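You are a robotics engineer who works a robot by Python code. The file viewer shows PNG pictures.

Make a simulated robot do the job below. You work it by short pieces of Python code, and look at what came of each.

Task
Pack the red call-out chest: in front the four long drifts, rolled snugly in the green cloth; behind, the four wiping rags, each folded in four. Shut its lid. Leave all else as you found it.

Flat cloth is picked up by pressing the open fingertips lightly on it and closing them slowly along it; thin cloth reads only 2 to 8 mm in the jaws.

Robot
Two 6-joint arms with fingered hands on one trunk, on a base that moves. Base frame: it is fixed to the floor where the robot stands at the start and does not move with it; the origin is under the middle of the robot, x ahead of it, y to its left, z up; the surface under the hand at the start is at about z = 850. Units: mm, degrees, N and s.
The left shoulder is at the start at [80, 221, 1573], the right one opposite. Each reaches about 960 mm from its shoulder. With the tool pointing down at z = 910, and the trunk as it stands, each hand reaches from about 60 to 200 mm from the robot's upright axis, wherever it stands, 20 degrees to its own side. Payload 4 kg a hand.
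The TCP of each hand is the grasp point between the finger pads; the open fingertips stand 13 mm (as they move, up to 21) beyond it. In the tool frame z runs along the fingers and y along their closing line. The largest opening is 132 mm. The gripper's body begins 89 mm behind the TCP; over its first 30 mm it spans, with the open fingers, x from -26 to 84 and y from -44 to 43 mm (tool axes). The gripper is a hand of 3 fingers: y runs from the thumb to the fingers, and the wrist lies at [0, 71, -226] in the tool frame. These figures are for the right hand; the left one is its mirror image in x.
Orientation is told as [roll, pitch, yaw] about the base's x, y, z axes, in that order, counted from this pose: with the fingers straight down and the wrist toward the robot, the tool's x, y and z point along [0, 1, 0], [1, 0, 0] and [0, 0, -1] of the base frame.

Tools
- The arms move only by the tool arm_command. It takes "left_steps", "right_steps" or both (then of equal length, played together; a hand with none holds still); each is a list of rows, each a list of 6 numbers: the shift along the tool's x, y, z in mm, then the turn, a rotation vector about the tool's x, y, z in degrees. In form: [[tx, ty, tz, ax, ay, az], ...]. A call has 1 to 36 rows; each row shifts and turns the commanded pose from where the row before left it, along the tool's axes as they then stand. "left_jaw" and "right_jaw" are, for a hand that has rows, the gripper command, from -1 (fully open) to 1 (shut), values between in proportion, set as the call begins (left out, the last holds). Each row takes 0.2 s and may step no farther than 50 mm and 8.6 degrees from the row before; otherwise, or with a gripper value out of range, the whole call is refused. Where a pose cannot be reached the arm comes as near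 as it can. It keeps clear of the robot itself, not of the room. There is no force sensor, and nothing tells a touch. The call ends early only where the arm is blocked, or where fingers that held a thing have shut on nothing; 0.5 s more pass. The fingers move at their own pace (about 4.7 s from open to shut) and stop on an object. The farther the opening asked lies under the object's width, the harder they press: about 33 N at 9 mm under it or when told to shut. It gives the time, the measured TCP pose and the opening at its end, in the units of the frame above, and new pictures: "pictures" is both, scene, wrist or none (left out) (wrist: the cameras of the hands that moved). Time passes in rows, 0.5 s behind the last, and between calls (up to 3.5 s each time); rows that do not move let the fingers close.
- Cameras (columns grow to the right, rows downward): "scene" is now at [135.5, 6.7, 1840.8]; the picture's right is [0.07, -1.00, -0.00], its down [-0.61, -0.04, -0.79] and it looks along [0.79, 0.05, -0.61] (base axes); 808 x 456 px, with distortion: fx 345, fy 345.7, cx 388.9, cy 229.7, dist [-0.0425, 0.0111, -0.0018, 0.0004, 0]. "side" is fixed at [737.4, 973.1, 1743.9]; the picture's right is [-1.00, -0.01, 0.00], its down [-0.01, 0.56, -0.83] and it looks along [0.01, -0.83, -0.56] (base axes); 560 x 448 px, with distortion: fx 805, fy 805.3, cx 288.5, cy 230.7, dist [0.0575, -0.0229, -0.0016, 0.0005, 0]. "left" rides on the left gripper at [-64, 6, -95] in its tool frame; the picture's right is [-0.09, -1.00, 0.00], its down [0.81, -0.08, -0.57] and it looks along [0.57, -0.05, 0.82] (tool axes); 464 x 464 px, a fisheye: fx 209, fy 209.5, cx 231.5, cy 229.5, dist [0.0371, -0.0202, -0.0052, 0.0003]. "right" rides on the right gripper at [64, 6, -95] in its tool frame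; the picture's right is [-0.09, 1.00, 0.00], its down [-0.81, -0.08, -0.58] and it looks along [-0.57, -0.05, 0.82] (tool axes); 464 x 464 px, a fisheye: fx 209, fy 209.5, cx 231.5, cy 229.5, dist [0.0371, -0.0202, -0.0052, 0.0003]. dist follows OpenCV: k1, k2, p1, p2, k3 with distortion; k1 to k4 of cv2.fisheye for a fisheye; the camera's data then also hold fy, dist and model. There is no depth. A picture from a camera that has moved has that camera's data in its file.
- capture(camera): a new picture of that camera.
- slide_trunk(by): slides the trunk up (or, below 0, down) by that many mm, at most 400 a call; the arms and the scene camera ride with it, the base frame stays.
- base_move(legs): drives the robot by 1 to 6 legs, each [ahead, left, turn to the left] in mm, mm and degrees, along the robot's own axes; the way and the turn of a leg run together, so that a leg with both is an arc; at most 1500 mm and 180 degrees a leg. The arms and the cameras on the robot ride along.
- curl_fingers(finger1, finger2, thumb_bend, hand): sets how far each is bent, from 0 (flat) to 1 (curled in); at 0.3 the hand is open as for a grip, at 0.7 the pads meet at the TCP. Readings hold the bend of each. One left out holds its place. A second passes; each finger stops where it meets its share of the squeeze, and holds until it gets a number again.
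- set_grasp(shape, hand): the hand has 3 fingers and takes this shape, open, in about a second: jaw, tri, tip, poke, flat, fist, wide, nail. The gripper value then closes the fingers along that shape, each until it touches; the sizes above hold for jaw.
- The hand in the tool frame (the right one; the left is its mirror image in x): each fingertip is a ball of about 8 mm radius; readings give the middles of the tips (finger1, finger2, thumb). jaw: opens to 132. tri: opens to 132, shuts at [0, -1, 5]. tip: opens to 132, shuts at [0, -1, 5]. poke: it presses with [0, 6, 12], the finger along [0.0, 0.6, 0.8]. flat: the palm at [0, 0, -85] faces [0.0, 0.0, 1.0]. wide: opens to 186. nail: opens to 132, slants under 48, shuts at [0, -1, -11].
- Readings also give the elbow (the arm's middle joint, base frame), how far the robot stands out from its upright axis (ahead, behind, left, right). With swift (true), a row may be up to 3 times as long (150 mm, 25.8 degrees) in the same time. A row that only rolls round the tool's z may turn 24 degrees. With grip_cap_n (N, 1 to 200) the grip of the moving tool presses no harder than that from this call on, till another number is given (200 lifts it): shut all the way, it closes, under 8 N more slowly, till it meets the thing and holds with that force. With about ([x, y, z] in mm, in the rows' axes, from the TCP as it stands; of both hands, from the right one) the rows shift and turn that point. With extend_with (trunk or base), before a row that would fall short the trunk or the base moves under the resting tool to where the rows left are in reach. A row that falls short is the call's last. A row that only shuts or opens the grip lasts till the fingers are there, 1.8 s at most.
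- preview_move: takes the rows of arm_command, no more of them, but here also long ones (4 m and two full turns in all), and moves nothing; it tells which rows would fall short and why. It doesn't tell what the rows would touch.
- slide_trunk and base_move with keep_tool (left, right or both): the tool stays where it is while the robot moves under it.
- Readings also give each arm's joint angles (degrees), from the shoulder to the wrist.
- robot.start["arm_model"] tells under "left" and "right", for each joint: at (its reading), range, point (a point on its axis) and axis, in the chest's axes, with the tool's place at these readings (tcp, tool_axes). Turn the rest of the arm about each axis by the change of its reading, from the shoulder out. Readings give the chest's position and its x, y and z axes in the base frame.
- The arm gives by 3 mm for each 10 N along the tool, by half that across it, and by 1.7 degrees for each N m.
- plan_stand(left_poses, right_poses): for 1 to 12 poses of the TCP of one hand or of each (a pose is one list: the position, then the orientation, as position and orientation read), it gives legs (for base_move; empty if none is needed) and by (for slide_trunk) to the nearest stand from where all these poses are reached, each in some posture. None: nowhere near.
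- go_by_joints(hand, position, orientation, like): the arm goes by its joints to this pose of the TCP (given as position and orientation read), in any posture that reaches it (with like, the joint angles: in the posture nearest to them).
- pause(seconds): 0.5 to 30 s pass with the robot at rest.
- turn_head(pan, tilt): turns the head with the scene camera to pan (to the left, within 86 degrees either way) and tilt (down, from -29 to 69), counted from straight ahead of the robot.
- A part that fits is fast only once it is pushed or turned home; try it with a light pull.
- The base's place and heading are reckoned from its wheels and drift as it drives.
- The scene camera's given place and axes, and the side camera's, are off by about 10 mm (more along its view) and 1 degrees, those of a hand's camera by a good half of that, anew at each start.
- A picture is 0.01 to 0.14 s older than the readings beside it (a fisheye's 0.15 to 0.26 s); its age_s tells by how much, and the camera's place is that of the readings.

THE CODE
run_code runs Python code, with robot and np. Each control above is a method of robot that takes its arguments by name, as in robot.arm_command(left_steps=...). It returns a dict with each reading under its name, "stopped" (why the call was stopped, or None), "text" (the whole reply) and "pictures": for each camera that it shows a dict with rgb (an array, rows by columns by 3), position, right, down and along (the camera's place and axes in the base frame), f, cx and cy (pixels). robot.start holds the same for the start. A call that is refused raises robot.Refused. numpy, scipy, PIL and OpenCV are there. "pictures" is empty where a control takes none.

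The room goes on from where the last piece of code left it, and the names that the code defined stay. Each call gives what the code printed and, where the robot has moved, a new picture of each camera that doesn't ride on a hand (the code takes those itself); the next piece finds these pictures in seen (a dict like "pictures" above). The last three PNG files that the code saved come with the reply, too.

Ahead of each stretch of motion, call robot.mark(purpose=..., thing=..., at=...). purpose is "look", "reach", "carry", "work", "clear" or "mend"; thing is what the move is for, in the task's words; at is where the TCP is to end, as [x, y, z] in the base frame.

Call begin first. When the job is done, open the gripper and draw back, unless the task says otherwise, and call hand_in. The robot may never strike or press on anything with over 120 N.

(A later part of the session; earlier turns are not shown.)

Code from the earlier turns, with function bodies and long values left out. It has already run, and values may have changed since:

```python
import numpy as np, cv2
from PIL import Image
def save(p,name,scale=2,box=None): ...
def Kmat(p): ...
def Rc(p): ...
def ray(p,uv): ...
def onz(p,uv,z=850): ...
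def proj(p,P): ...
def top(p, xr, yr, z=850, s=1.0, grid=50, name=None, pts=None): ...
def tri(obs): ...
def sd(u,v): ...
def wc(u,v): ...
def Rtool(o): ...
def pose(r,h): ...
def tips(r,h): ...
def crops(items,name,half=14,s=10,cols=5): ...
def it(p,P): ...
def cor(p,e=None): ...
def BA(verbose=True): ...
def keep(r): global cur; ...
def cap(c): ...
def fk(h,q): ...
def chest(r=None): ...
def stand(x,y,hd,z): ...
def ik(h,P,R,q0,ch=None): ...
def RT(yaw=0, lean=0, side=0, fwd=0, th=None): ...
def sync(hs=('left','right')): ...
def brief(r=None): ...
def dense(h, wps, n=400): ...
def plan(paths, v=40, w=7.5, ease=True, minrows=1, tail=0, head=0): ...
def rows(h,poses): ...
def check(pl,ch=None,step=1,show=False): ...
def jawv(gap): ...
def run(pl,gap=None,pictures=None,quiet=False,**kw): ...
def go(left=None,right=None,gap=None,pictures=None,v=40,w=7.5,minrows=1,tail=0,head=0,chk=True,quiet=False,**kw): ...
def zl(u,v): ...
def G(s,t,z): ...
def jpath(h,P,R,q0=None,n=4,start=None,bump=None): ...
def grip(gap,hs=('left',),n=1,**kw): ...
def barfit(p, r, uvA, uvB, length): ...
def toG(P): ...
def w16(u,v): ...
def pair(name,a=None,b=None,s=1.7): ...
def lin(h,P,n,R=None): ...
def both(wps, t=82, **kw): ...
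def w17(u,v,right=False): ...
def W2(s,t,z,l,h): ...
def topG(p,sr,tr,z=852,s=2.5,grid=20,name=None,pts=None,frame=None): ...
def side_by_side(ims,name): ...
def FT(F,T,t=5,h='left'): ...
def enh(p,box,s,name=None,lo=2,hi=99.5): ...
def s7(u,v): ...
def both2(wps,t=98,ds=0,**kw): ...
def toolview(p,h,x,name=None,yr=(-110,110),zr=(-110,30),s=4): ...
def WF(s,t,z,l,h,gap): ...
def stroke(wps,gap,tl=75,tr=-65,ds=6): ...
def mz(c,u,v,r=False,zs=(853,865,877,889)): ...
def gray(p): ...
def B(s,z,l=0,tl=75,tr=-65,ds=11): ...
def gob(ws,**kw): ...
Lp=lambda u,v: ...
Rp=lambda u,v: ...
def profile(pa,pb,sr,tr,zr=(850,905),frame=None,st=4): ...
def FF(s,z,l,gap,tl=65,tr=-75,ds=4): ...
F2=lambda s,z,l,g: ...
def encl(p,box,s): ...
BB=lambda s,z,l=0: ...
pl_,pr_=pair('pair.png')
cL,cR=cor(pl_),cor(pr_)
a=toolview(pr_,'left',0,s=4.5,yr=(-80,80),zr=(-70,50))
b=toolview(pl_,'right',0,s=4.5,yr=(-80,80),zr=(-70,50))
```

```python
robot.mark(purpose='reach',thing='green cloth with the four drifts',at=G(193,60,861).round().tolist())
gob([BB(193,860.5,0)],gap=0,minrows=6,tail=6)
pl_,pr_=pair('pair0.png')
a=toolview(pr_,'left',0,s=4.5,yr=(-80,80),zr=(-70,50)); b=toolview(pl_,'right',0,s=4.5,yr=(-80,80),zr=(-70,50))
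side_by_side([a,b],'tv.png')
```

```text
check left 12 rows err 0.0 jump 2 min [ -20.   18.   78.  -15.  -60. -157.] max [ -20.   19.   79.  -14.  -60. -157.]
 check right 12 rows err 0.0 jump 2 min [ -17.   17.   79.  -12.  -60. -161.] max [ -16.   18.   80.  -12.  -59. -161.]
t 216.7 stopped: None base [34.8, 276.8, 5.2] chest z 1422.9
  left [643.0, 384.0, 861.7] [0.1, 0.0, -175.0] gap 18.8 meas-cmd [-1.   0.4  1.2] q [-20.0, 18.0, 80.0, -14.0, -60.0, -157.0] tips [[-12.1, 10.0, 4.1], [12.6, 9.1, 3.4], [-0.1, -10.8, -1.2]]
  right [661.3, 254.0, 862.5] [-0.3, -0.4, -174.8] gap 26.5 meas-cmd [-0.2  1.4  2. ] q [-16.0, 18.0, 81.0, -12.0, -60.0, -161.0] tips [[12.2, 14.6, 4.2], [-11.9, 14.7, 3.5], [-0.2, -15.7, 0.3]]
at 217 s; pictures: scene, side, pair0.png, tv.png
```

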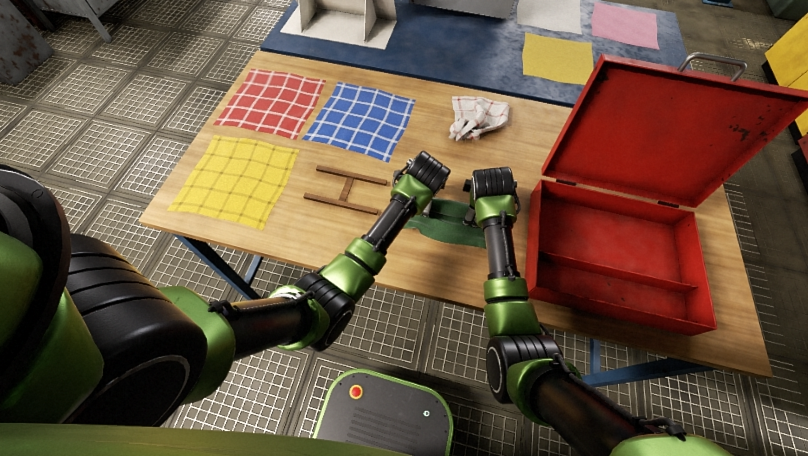

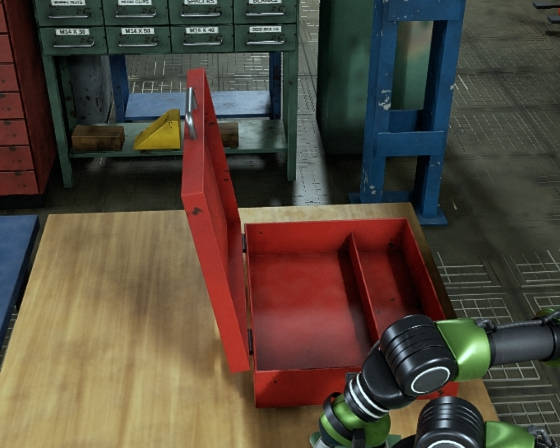

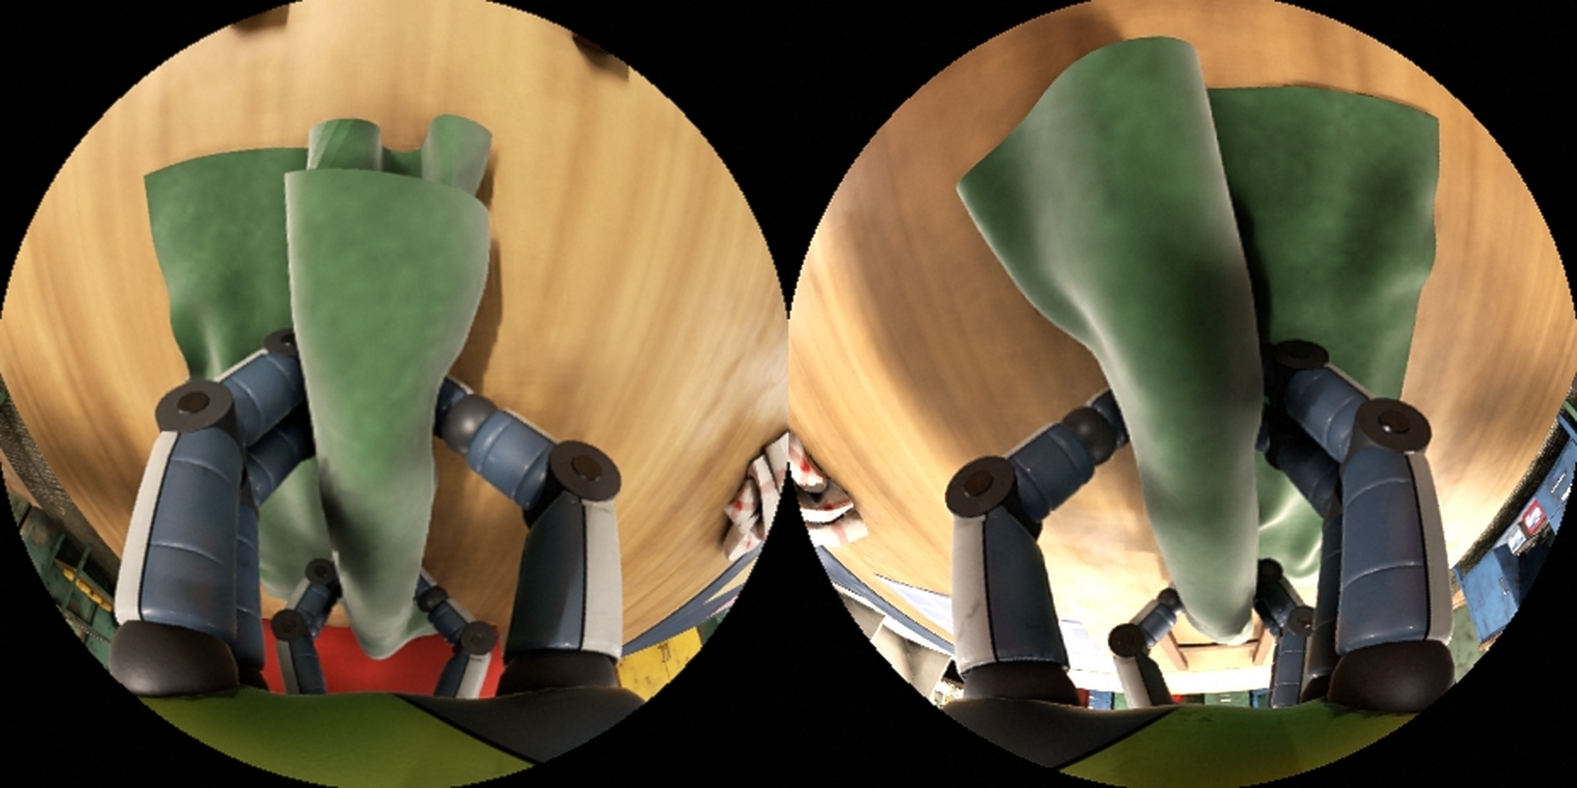

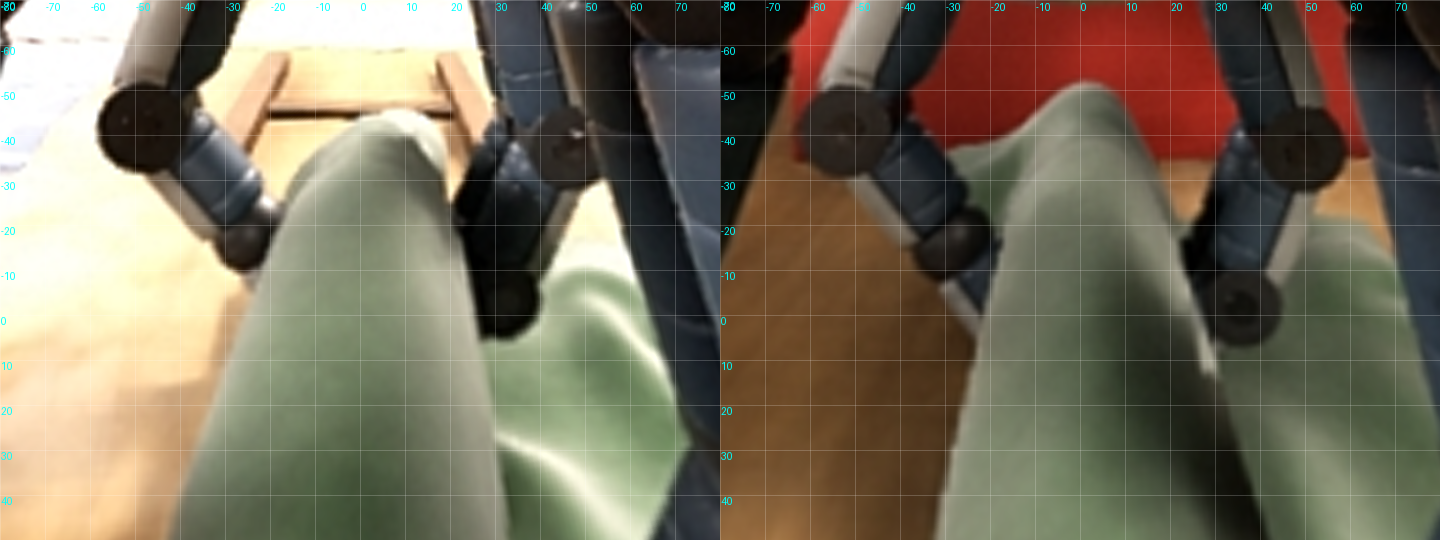

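```python
robot.mark(purpose='carry',thing='green cloth with the four drifts',at=G(190,60,900).round().tolist())
gob([BB(192,900,0)],v=8,tail=2)
pl_,pr_=pair('pair.png')
a=toolview(pr_,'left',0,s=4.5,yr=(-80,80),zr=(-70,50)); b=toolview(pl_,'right',0,s=4.5,yr=(-80,80),zr=(-70,50))
side_by_side([a,b],'tv.png')
```

```text
check left 8 rows err 0.0 jump 1 min [ -20.   19.   79.  -14.  -66. -159.] max [ -20.   19.   84.  -14.  -60. -157.]
 check right 8 rows err 0.0 jump 1 min [ -16.   18.   80.  -12.  -66. -162.] max [ -16.   19.   85.  -12.  -60. -161.]
t 218.6 stopped: None base [34.8, 276.8, 5.2] chest z 1422.9
  left [643.2, 384.1, 899.9] [0.0, 0.0, -175.0] gap 17.2 meas-cmd [ 0.2  0.6 -0.1] q [-20.0, 18.0, 86.0, -14.0, -67.0, -159.0] tips [[-12.1, 10.0, 4.1], [12.6, 9.1, 3.4], [-0.1, -10.8, -1.2]]
  right [661.4, 254.1, 898.7] [-0.2, -0.2, -174.8] gap 23.7 meas-cmd [ 0.9  1.6 -1.3] q [-17.0, 18.0, 87.0, -11.0, -66.0, -162.0] tips [[12.2, 14.9, 4.0], [-11.9, 14.6, 4.2], [-0.2, -15.7, 0.3]]
at 219 s; pictures: scene, side, pair.png, tv.png
```

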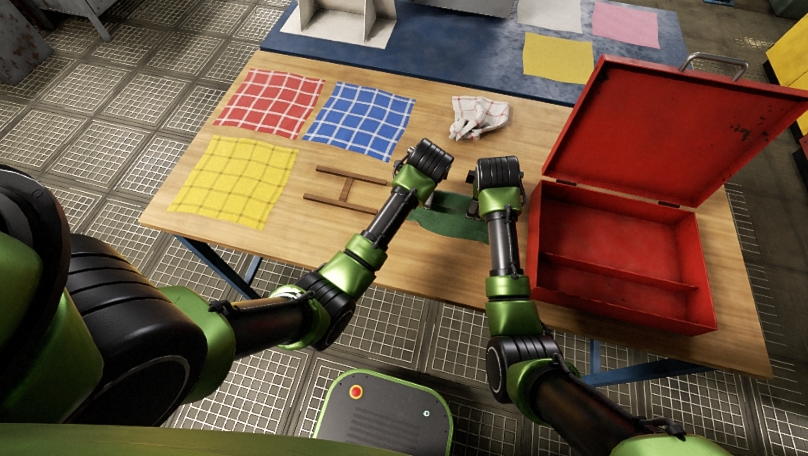

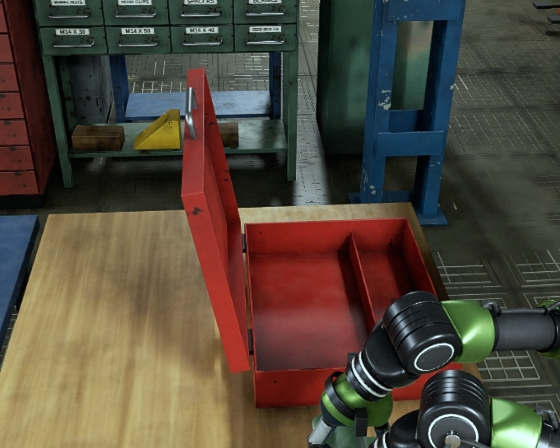

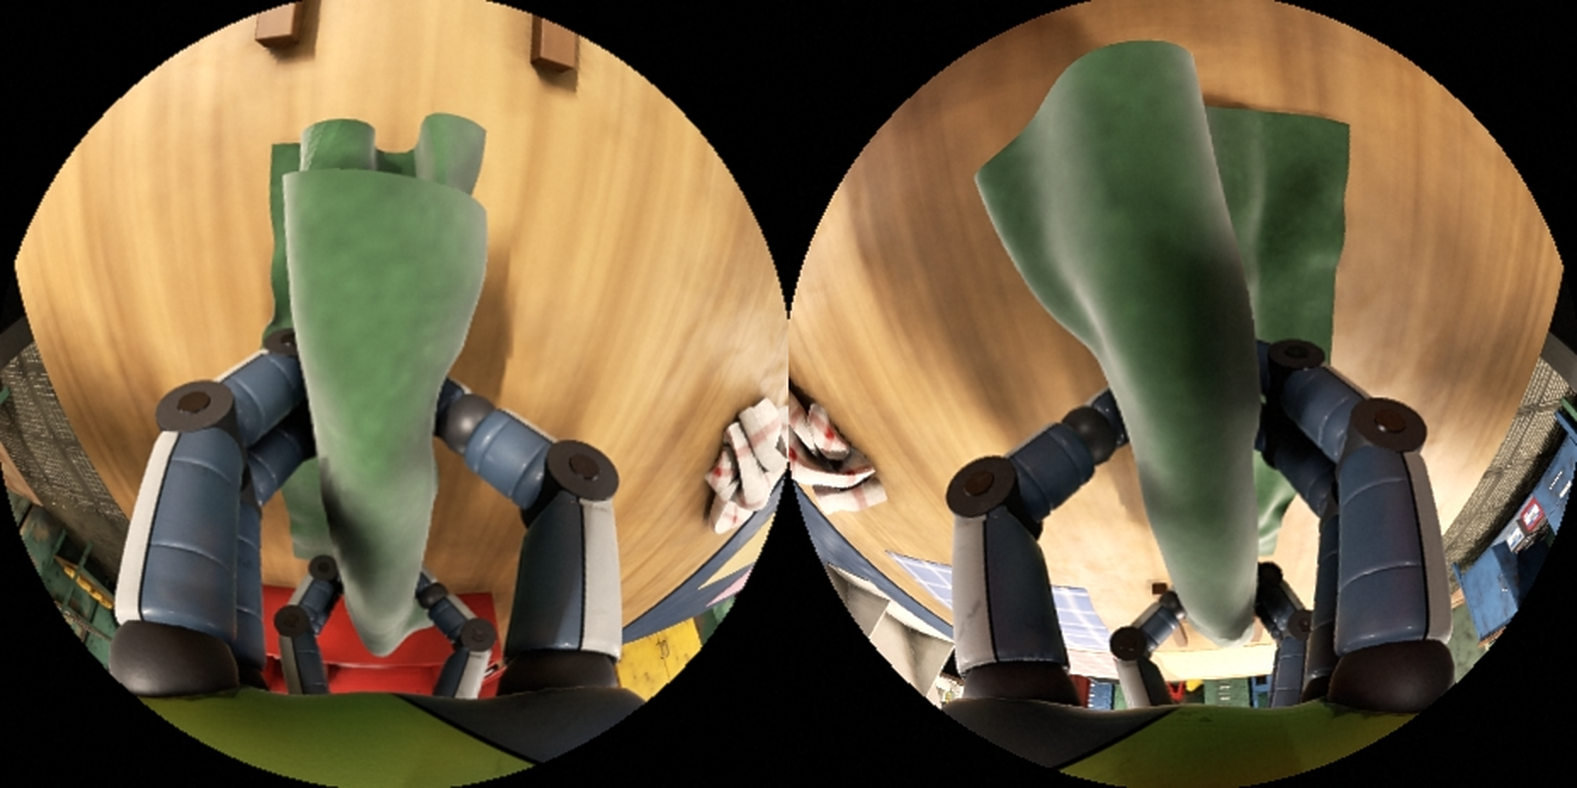

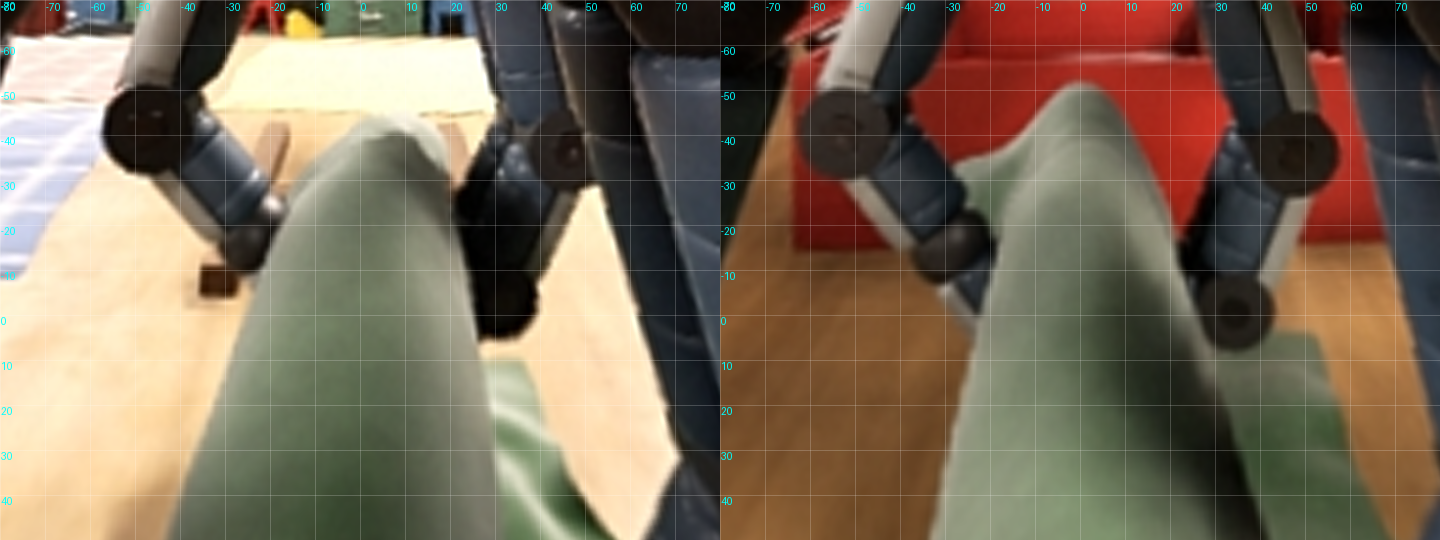

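```python
robot.mark(purpose='carry',thing='green cloth with the four drifts',at=G(170,-365,1020).round().tolist())
gob([BB(170,1020,0)],v=22,quiet=True)
r=keep(robot.base_move(legs=[[0,-418,0]])); sync(); brief()
pl_,pr_=pair('pair.png')
```

```text
check left 7 rows err 0.0 jump 3 min [ -21.   19.   87.  -14.  -86. -163.] max [ -20.   21.  102.  -13.  -68. -159.]
 check right 7 rows err 0.0 jump 3 min [ -17.   18.   88.  -11.  -86. -166.] max [ -17.   21.  103.  -11.  -68. -163.]
t 235.1 stopped: None base [75.8, -140.8, 5.5] chest z 1422.9
  left [659.7, -36.5, 1019.8] [-0.1, 0.0, -174.9] gap 16.2 meas-cmd [0. 0. 0.] q [-21.0, 21.0, 104.0, -13.0, -86.0, -163.0] tips [[-12.1, 10.0, 4.1], [12.6, 9.1, 3.4], [-0.2, -10.0, -0.4]]
  right [678.4, -166.5, 1018.6] [-0.3, -0.2, -174.7] gap 23.7 meas-cmd [0. 0. 0.] q [-17.0, 20.0, 104.0, -11.0, -86.0, -166.0] tips [[12.2, 14.9, 4.0], [-11.9, 14.6, 4.2], [-0.2, -15.7, 0.3]]
at 235 s; pictures: scene, side, pair.png
```

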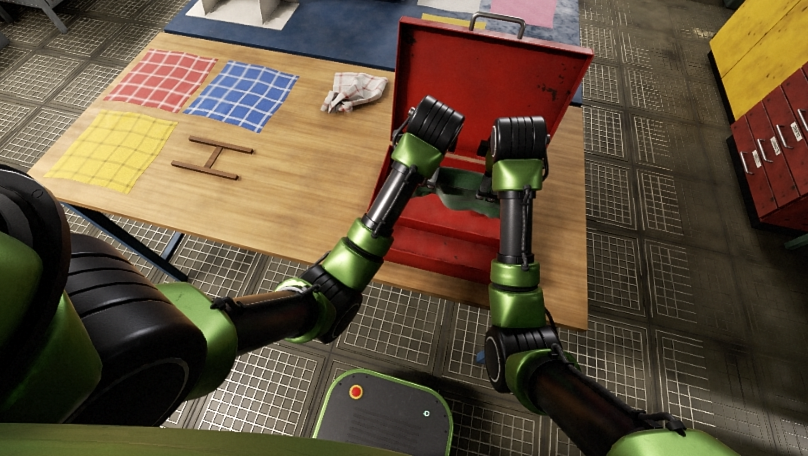

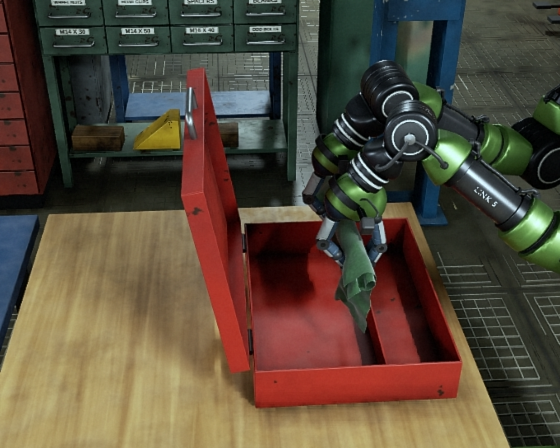

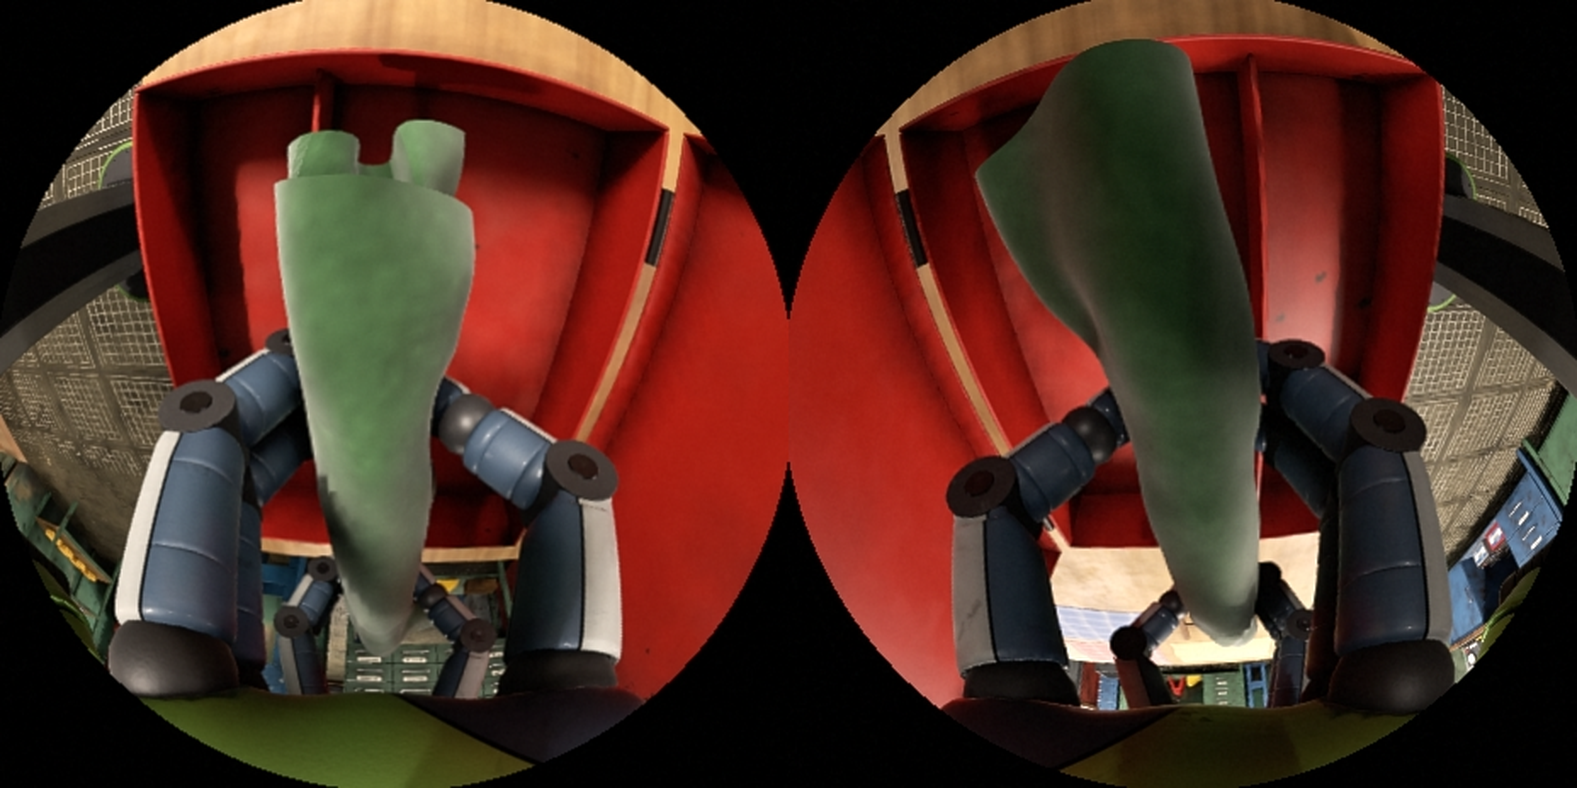

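```python
cL,cR=cor(pl_),cor(pr_)
FL=onz(cL,w17(133,92),925)[0]; BLc=onz(cL,w17(669,129),925)[0]; DL=onz(cL,w17(318,70),901)[0]
FR=onz(cR,w17(1440,82,True),925)[0]; BRc=onz(cR,w17(900,129,True),925)[0]; DR=onz(cR,w17(1252,54,True),901)[0]
print(FL.round(1),FR.round(1),BLc.round(1),BRc.round(1),DL.round(1),DR.round(1))
print('BR by tri',tri([(cL,w17(520,545)),(cR,w17(900,129,True))]),'BL',tri([(cL,w17(669,129)),(cR,w17(1067,547,True))]))
d=FL-FR; thc=np.degrees(np.arctan2(-d[0],d[1])); print('th',thc, np.degrees(np.arctan2(-(DL-DR)[0],(DL-DR)[1])))
C0=(FL+FR)/2; C0[2]=0; cu=np.array([np.cos(np.radians(thc)),np.sin(np.radians(thc)),0]); cv_=np.array([-cu[1],cu[0],0])
CF=(C0,cu,cv_)
def Cc(s,t,z): return C0+cu*s+cv_*t+np.array([0,0,z])
def toC(P): P=np.array(P,float); return np.stack([(P-C0)@cu,(P-C0)@cv_,P[...,2]],-1)
for n,P in zip('FL FR BL BR DL DR'.split(),(FL,FR,BLc,BRc,DL,DR)): print(n,toC(P).round(1))
for h in('left','right'): print(h,toC(pose(cur,h)[0]).round(1))
for n,a in [('front rim',(140,260)),('front rim',(168,370)),('divider',(314,125))]: print(n,toC(onz(cL,w17(*a),925 if 'rim' in n else 901))[0].round(1))
for n,a in [('front rim',(1440,230)),('front rim',(1412,380)),('divider',(1262,300)),('divider',(1259,470))]: print(n,toC(onz(cR,w17(*a,True),925 if 'rim' in n else 901))[0].round(1))
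print('ends',toC(onz(cL,w17(440,120),1040))[0].round(),toC(onz(cR,w17(1150,40,True),1050))[0].round())
save(seen['side'],'s.png',7,(290,190,430,350))
```

```text
[490.7  72.  925. ] [ 534.6 -310.6  925. ] [796.8 106.6 925. ] [ 842.9 -284.8  925. ] [597.7  80.4 901. ] [ 641.3 -303.3  901. ]
BR by tri (array([ 847.7152861 , -286.05614567,  920.84105563]), [array([-0.4, -0.2]), array([-0.8,  0.3])]) BL (array([800.88750211, 108.18684311, 922.8913647 ]), [array([1.7, 0.6]), array([ 0.9, -0.5])])
th 6.546475264754445 6.496214866466439
FL [ -0.  192.6 925. ]
FR [  -0.  -192.6  925. ]
BL [308. 192. 925.]
BR [ 309.1 -202.1  925. ]
DL [107.2 188.7 901. ]
DR [ 106.8 -197.5  901. ]
left [ 155.5   65.5 1019.8]
right [ 159.2  -65.8 1018.6]
front rim [ -1.9  84.3 925. ]
front rim [-1.00e-01  3.50e+00  9.25e+02]
divider [106.7 154.6 901. ]
front rim [ 8.00e-01 -9.82e+01  9.25e+02]
front rim [1.00e-01 1.04e+01 9.25e+02]
divider [110.4 -46.4 901. ]
divider [110.  111.8 901. ]
ends [ 161.  140. 1040.] [ 155. -154. 1050.]
at 235 s; pictures: s.png
```

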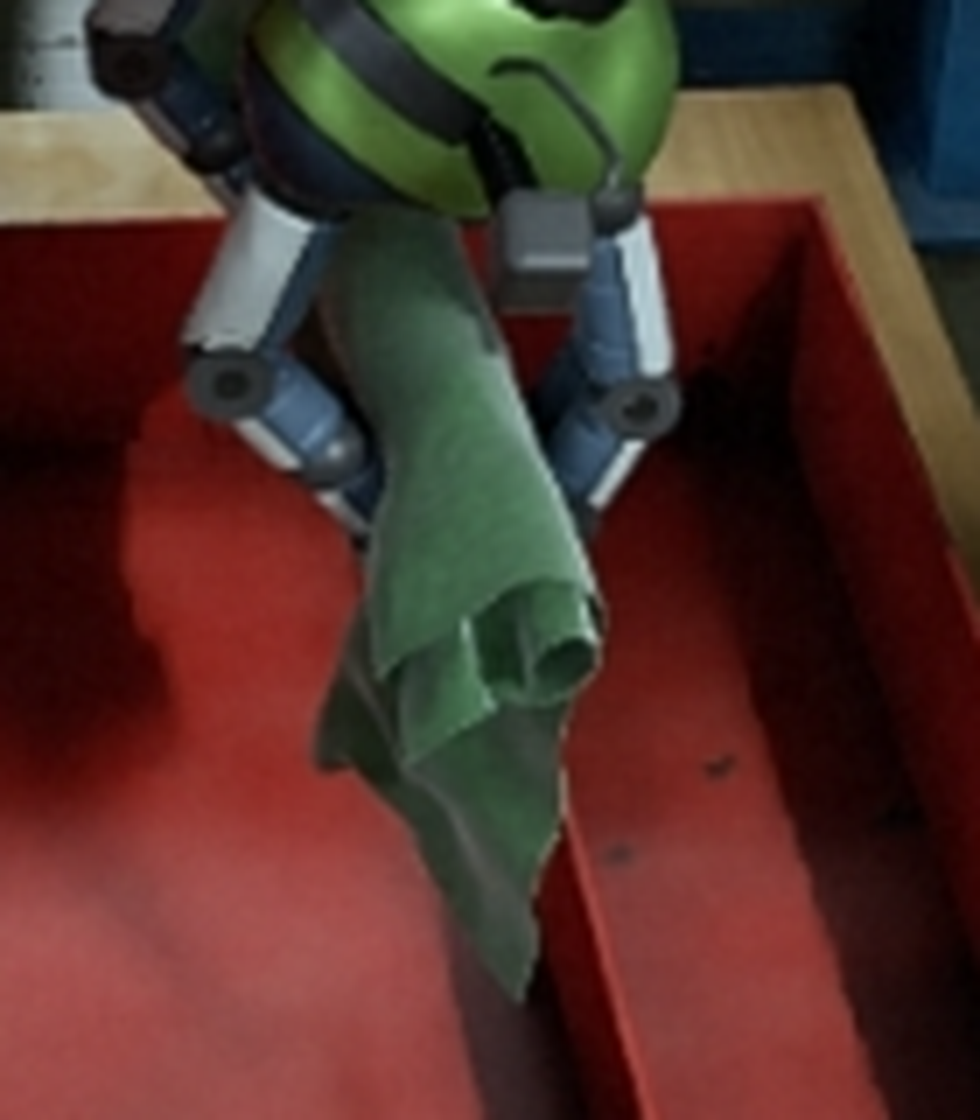

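```python
def BC(s,z,l=0,t0=4,ds=1.5,dt=65.7): return ((Cc(s,t0+dt,z),RT(-180,l,th=5.1)),(Cc(s+ds,t0-dt,z-.6),RT(180,l-.2,th=5.3)))
robot.mark(purpose='carry',thing='green cloth with the four drifts',at=Cc(63,70,888).round().tolist())
gob([BC(150,975),BC(138,950),BC(118,932),BC(95,916),BC(77,901,2),BC(68,894,3)],v=13)
pl_,pr_=pair('pair.png')
pd=cap('side'); save(pd,'s.png',7,(320,220,470,380))
```

```text
check left 14 rows err 0.0 jump 2 min [ -26.    1.  100.  -18.  -85. -163.] max [ -21.   21.  106.  -13.  -68. -154.]
 check right 14 rows err 0.0 jump 2 min [ -22.    1.  100.  -16.  -84. -165.] max [ -17.   20.  107.  -11.  -68. -157.]
t 238.4 stopped: None base [75.8, -140.6, 5.5] chest z 1422.9
  left [572.3, -42.0, 894.0] [-0.1, 2.9, -174.9] gap 15.7 meas-cmd [ 0.   0.3 -0. ] q [-26.0, 1.0, 107.0, -19.0, -69.0, -154.0] tips [[-12.1, 10.0, 4.1], [11.7, 9.3, 3.6], [-0.2, -10.0, -0.4]]
  right [588.4, -172.2, 893.5] [0.0, 2.7, -174.6] gap 23.4 meas-cmd [-0.4  0.4  0.1] q [-22.0, 0.0, 108.0, -16.0, -68.0, -157.0] tips [[12.2, 14.9, 4.0], [-12.4, 13.5, 4.0], [0.0, -16.9, -0.3]]
at 239 s; pictures: scene, side, pair.png, s.png
```

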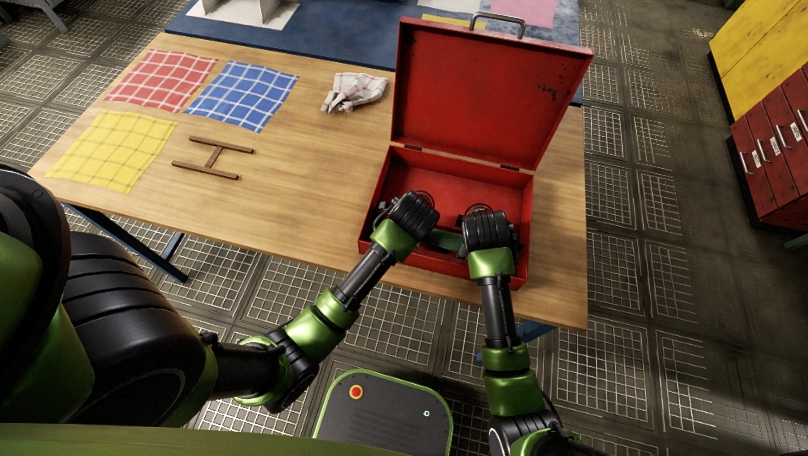

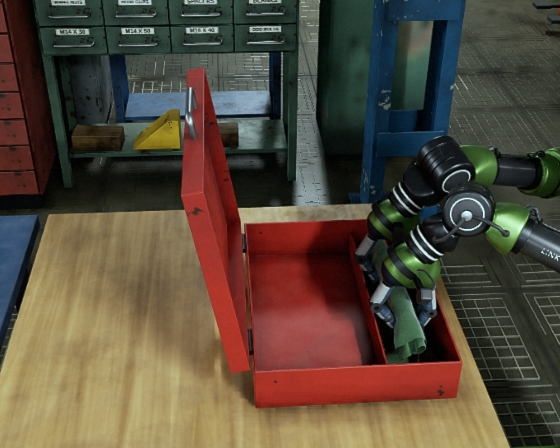

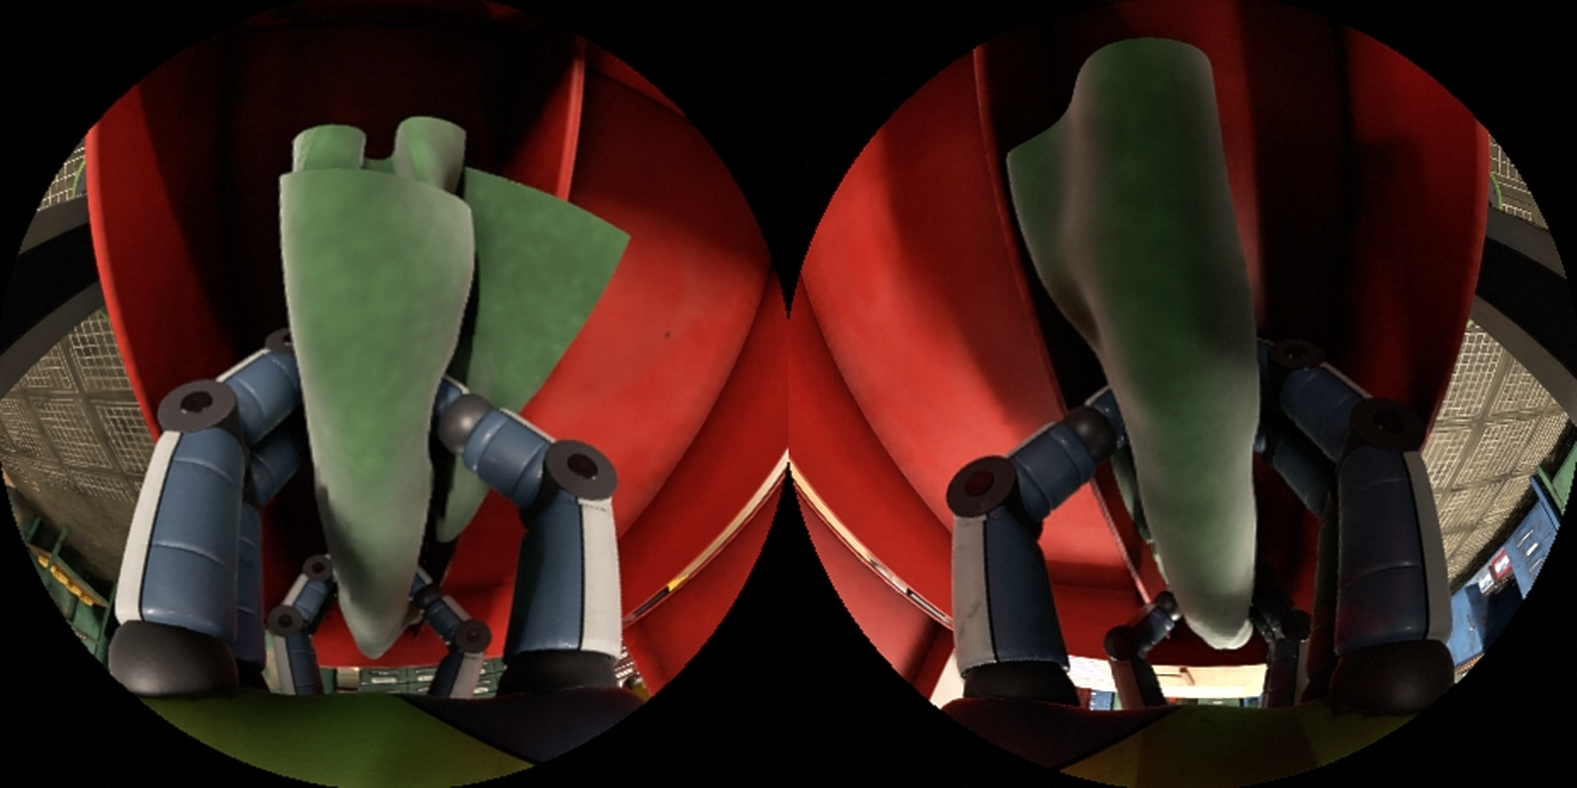

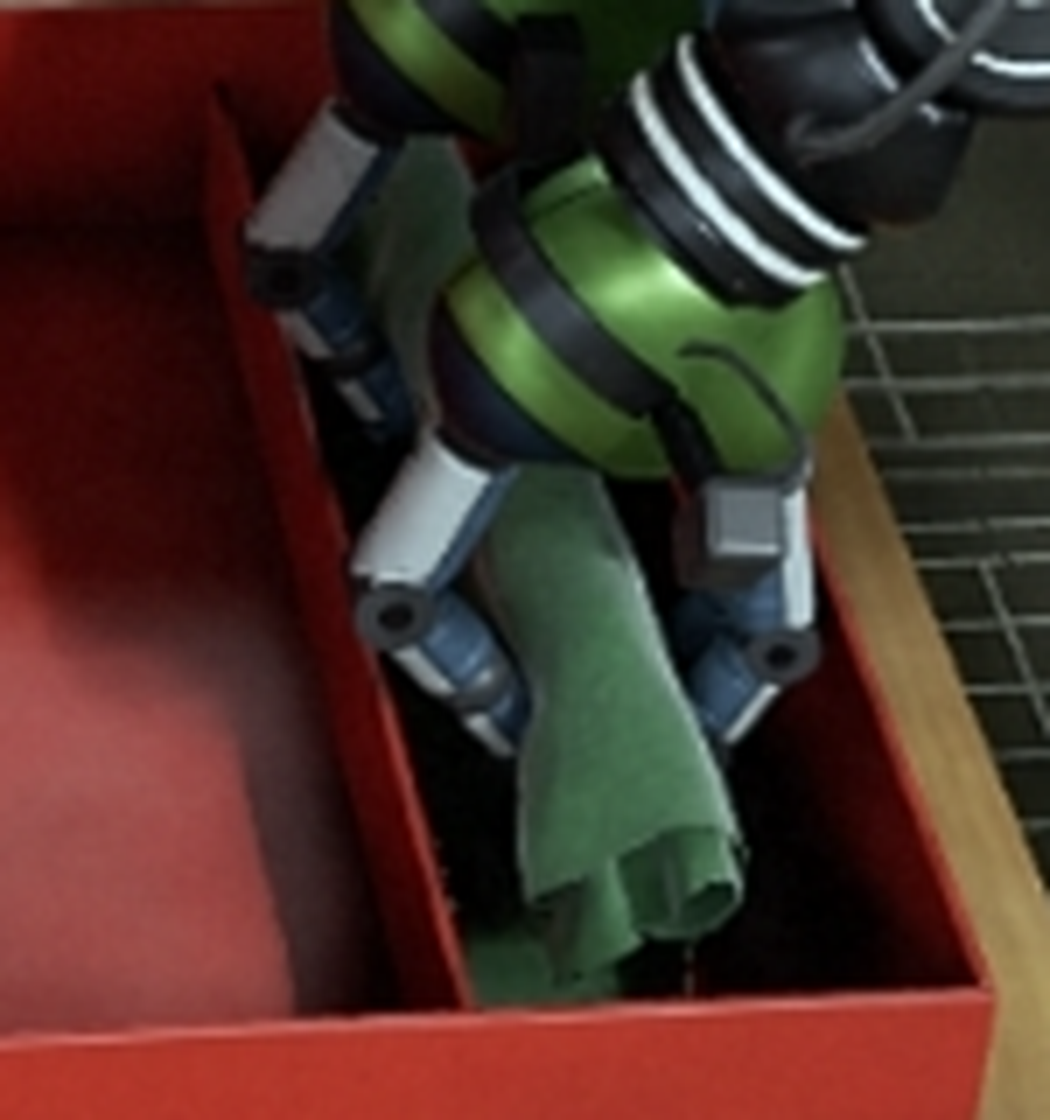

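```python
pl_,pr_=cap('left'),cap('right')
def br(p,g=.55): q=dict(p); q['rgb']=(255*(p['rgb']/255.)**g).astype(np.uint8); return q
pair('pair.png',br(pl_),br(pr_))
pd=cap('side'); save(br(pd,.5),'s.png',7,(320,220,470,380))
ps=cap('scene'); save(br(ps,.6),'s2.png',8,(390,200,520,290))
cL,cR=cor(pl_),cor(pr_)
for n,a,z in [('front rim',(90,200),925),('front rim',(125,350),925),('divider',(577,100),901)]: print(n,toC(onz(cL,w17(*a),z))[0].round(1))
for n,a,z in [('front rim',(1484,220),925),('front rim',(1455,370),925),('divider',(980,100),901),('divider',(1040,350),901),('divider',(1120,540),901)]: print(n,toC(onz(cR,w17(*a,True),z))[0].round(1))
```

```text
front rim [  2.2 134.  925. ]
front rim [  3.3  98.7 925. ]
divider [107.6 160.1 901. ]
front rim [ 6.000e-01 -1.192e+02  9.250e+02]
front rim [-1.00e-01 -8.35e+01  9.25e+02]
divider [ 108.2 -155.8  901. ]
divider [108.4 -83.2 901. ]
divider [106.7  17.4 901. ]
at 239 s; pictures: pair.png, s.png, s2.png
```

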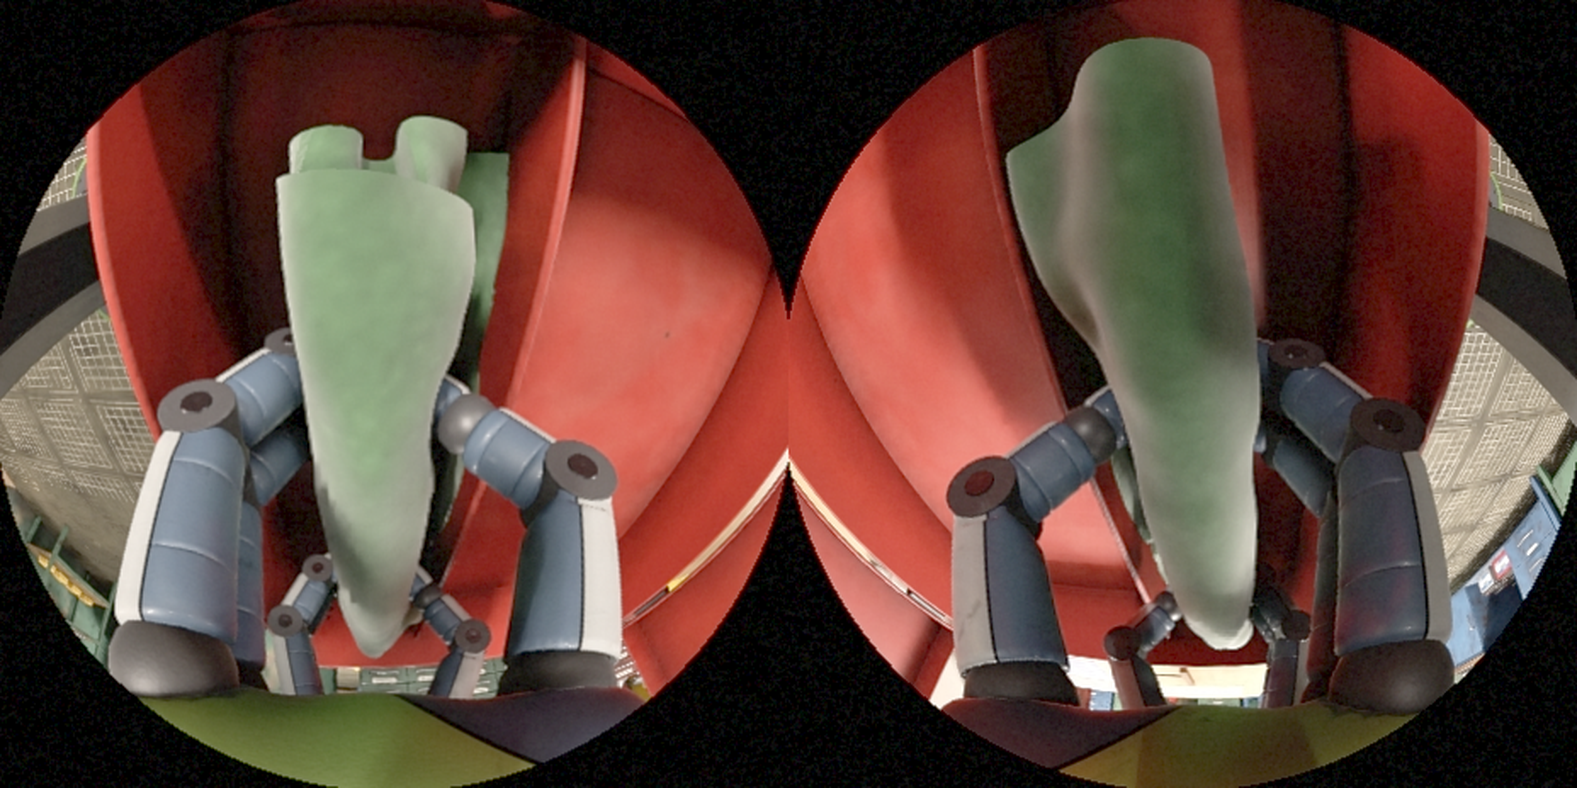

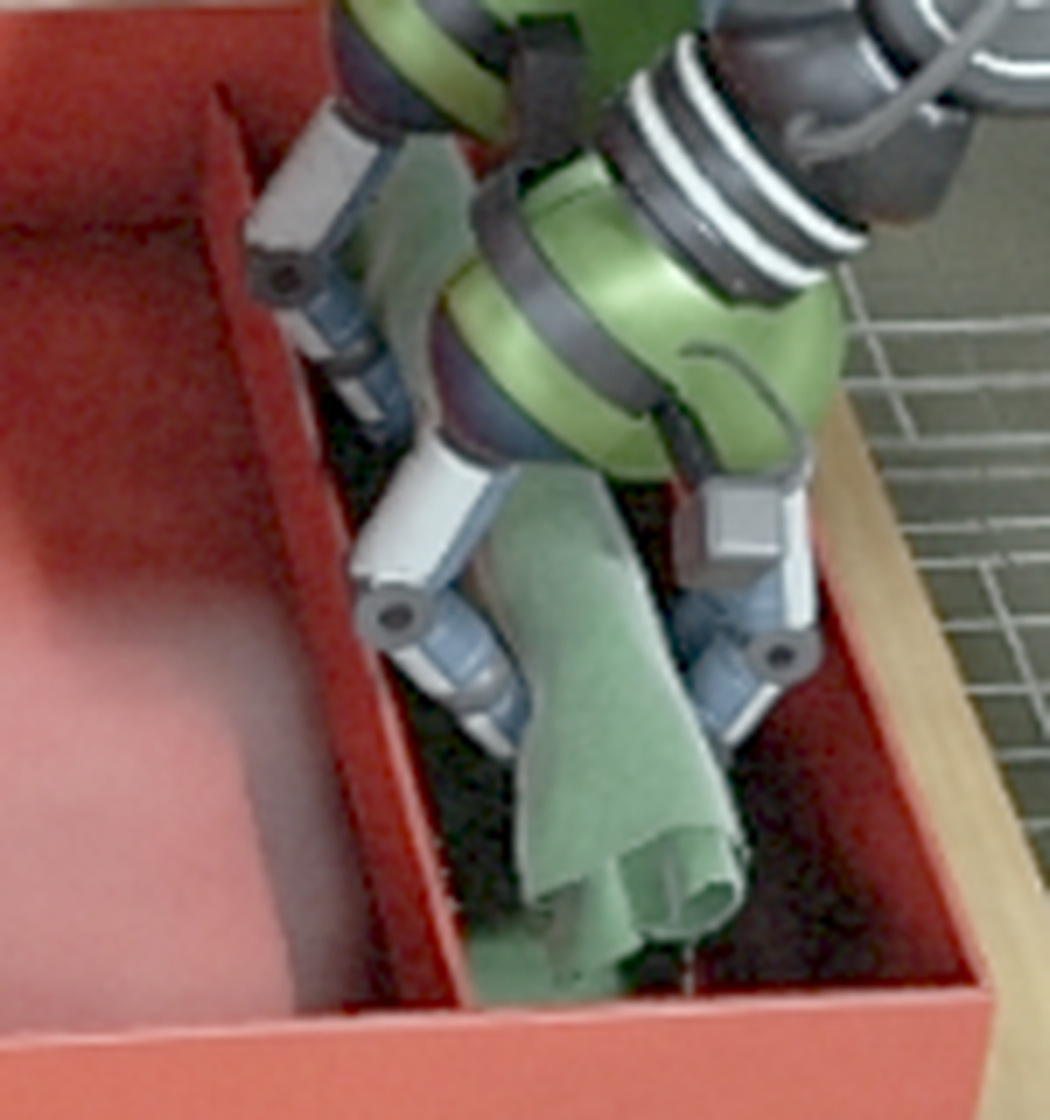

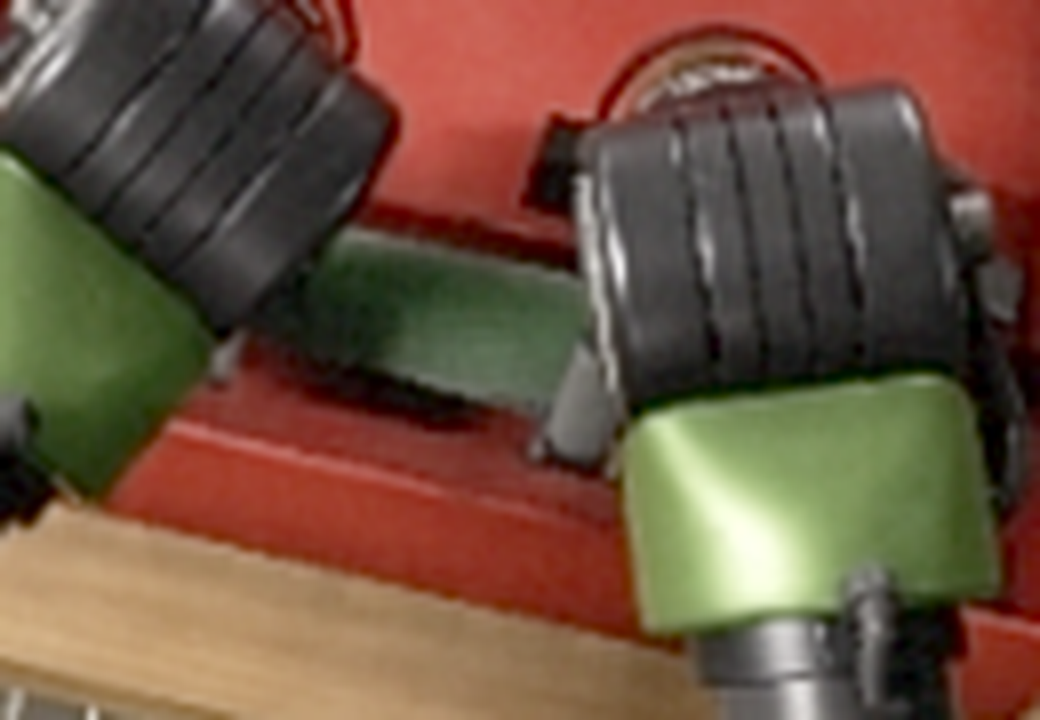

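```python
robot.mark(purpose='carry',thing='green cloth with the four drifts',at=Cc(64,70,884).round().tolist())
gob([BC(64,884,3)],v=5,quiet=False)
pl={h:[BC(s,z,3)[i] for s,z in[(64,884),(64.5,886),(65,888),(65.5,890),(66,891)]] for i,h in enumerate(('left','right'))}
run(pl,gap=27)
robot.pause(seconds=.5)
pl_,pr_=cap('left'),cap('right'); pair('pair.png',br(pl_),br(pr_))
pd=cap('side'); save(br(pd,.5),'s.png',7,(320,220,470,380))
```

```text
check left 4 rows err 0.0 jump 1 min [ -26.    1.  105.  -19.  -68. -154.] max [ -26.    1.  106.  -18.  -67. -153.]
 check right 4 rows err 0.0 jump 1 min [ -22.   -0.  106.  -16.  -67. -157.] max [ -22.    1.  107.  -16.  -66. -157.]
t 240.2 stopped: None base [75.8, -140.6, 5.5] chest z 1422.9
  left [568.7, -42.3, 884.5] [-0.1, 3.0, -174.9] gap 15.5 meas-cmd [0.4 0.4 0.5] q [-26.0, 0.0, 106.0, -19.0, -67.0, -153.0] tips [[-12.1, 10.0, 4.1], [11.7, 9.3, 3.6], [-0.2, -10.0, -0.4]]
  right [584.5, -172.5, 884.3] [-0.1, 2.7, -174.6] gap 23.4 meas-cmd [-0.3  0.6  0.9] q [-23.0, -1.0, 107.0, -16.0, -67.0, -156.0] tips [[12.2, 14.9, 4.0], [-12.4, 13.5, 4.0], [0.0, -16.9, -0.3]]
t 243.5 stopped: None base [75.8, -140.6, 5.5] chest z 1422.9
  left [570.0, -42.7, 890.6] [0.0, 3.0, -174.9] gap 26.2 meas-cmd [-0.3 -0.2 -0.4] q [-26.0, 1.0, 107.0, -19.0, -68.0, -153.0] tips [[-11.8, 20.7, 5.5], [11.9, 21.2, 4.3], [0.2, -22.6, 3.7]]
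  right [585.5, -173.2, 891.0] [0.0, 2.9, -174.6] gap 26.7 meas-cmd [-1.3 -0.3  0.6] q [-22.0, -0.0, 108.0, -16.0, -68.0, -157.0] tips [[12.0, 21.8, 4.9], [-12.1, 21.0, 5.1], [0.6, -22.8, 3.5]]
at 244 s; pictures: scene, side, pair.png, s.png
```

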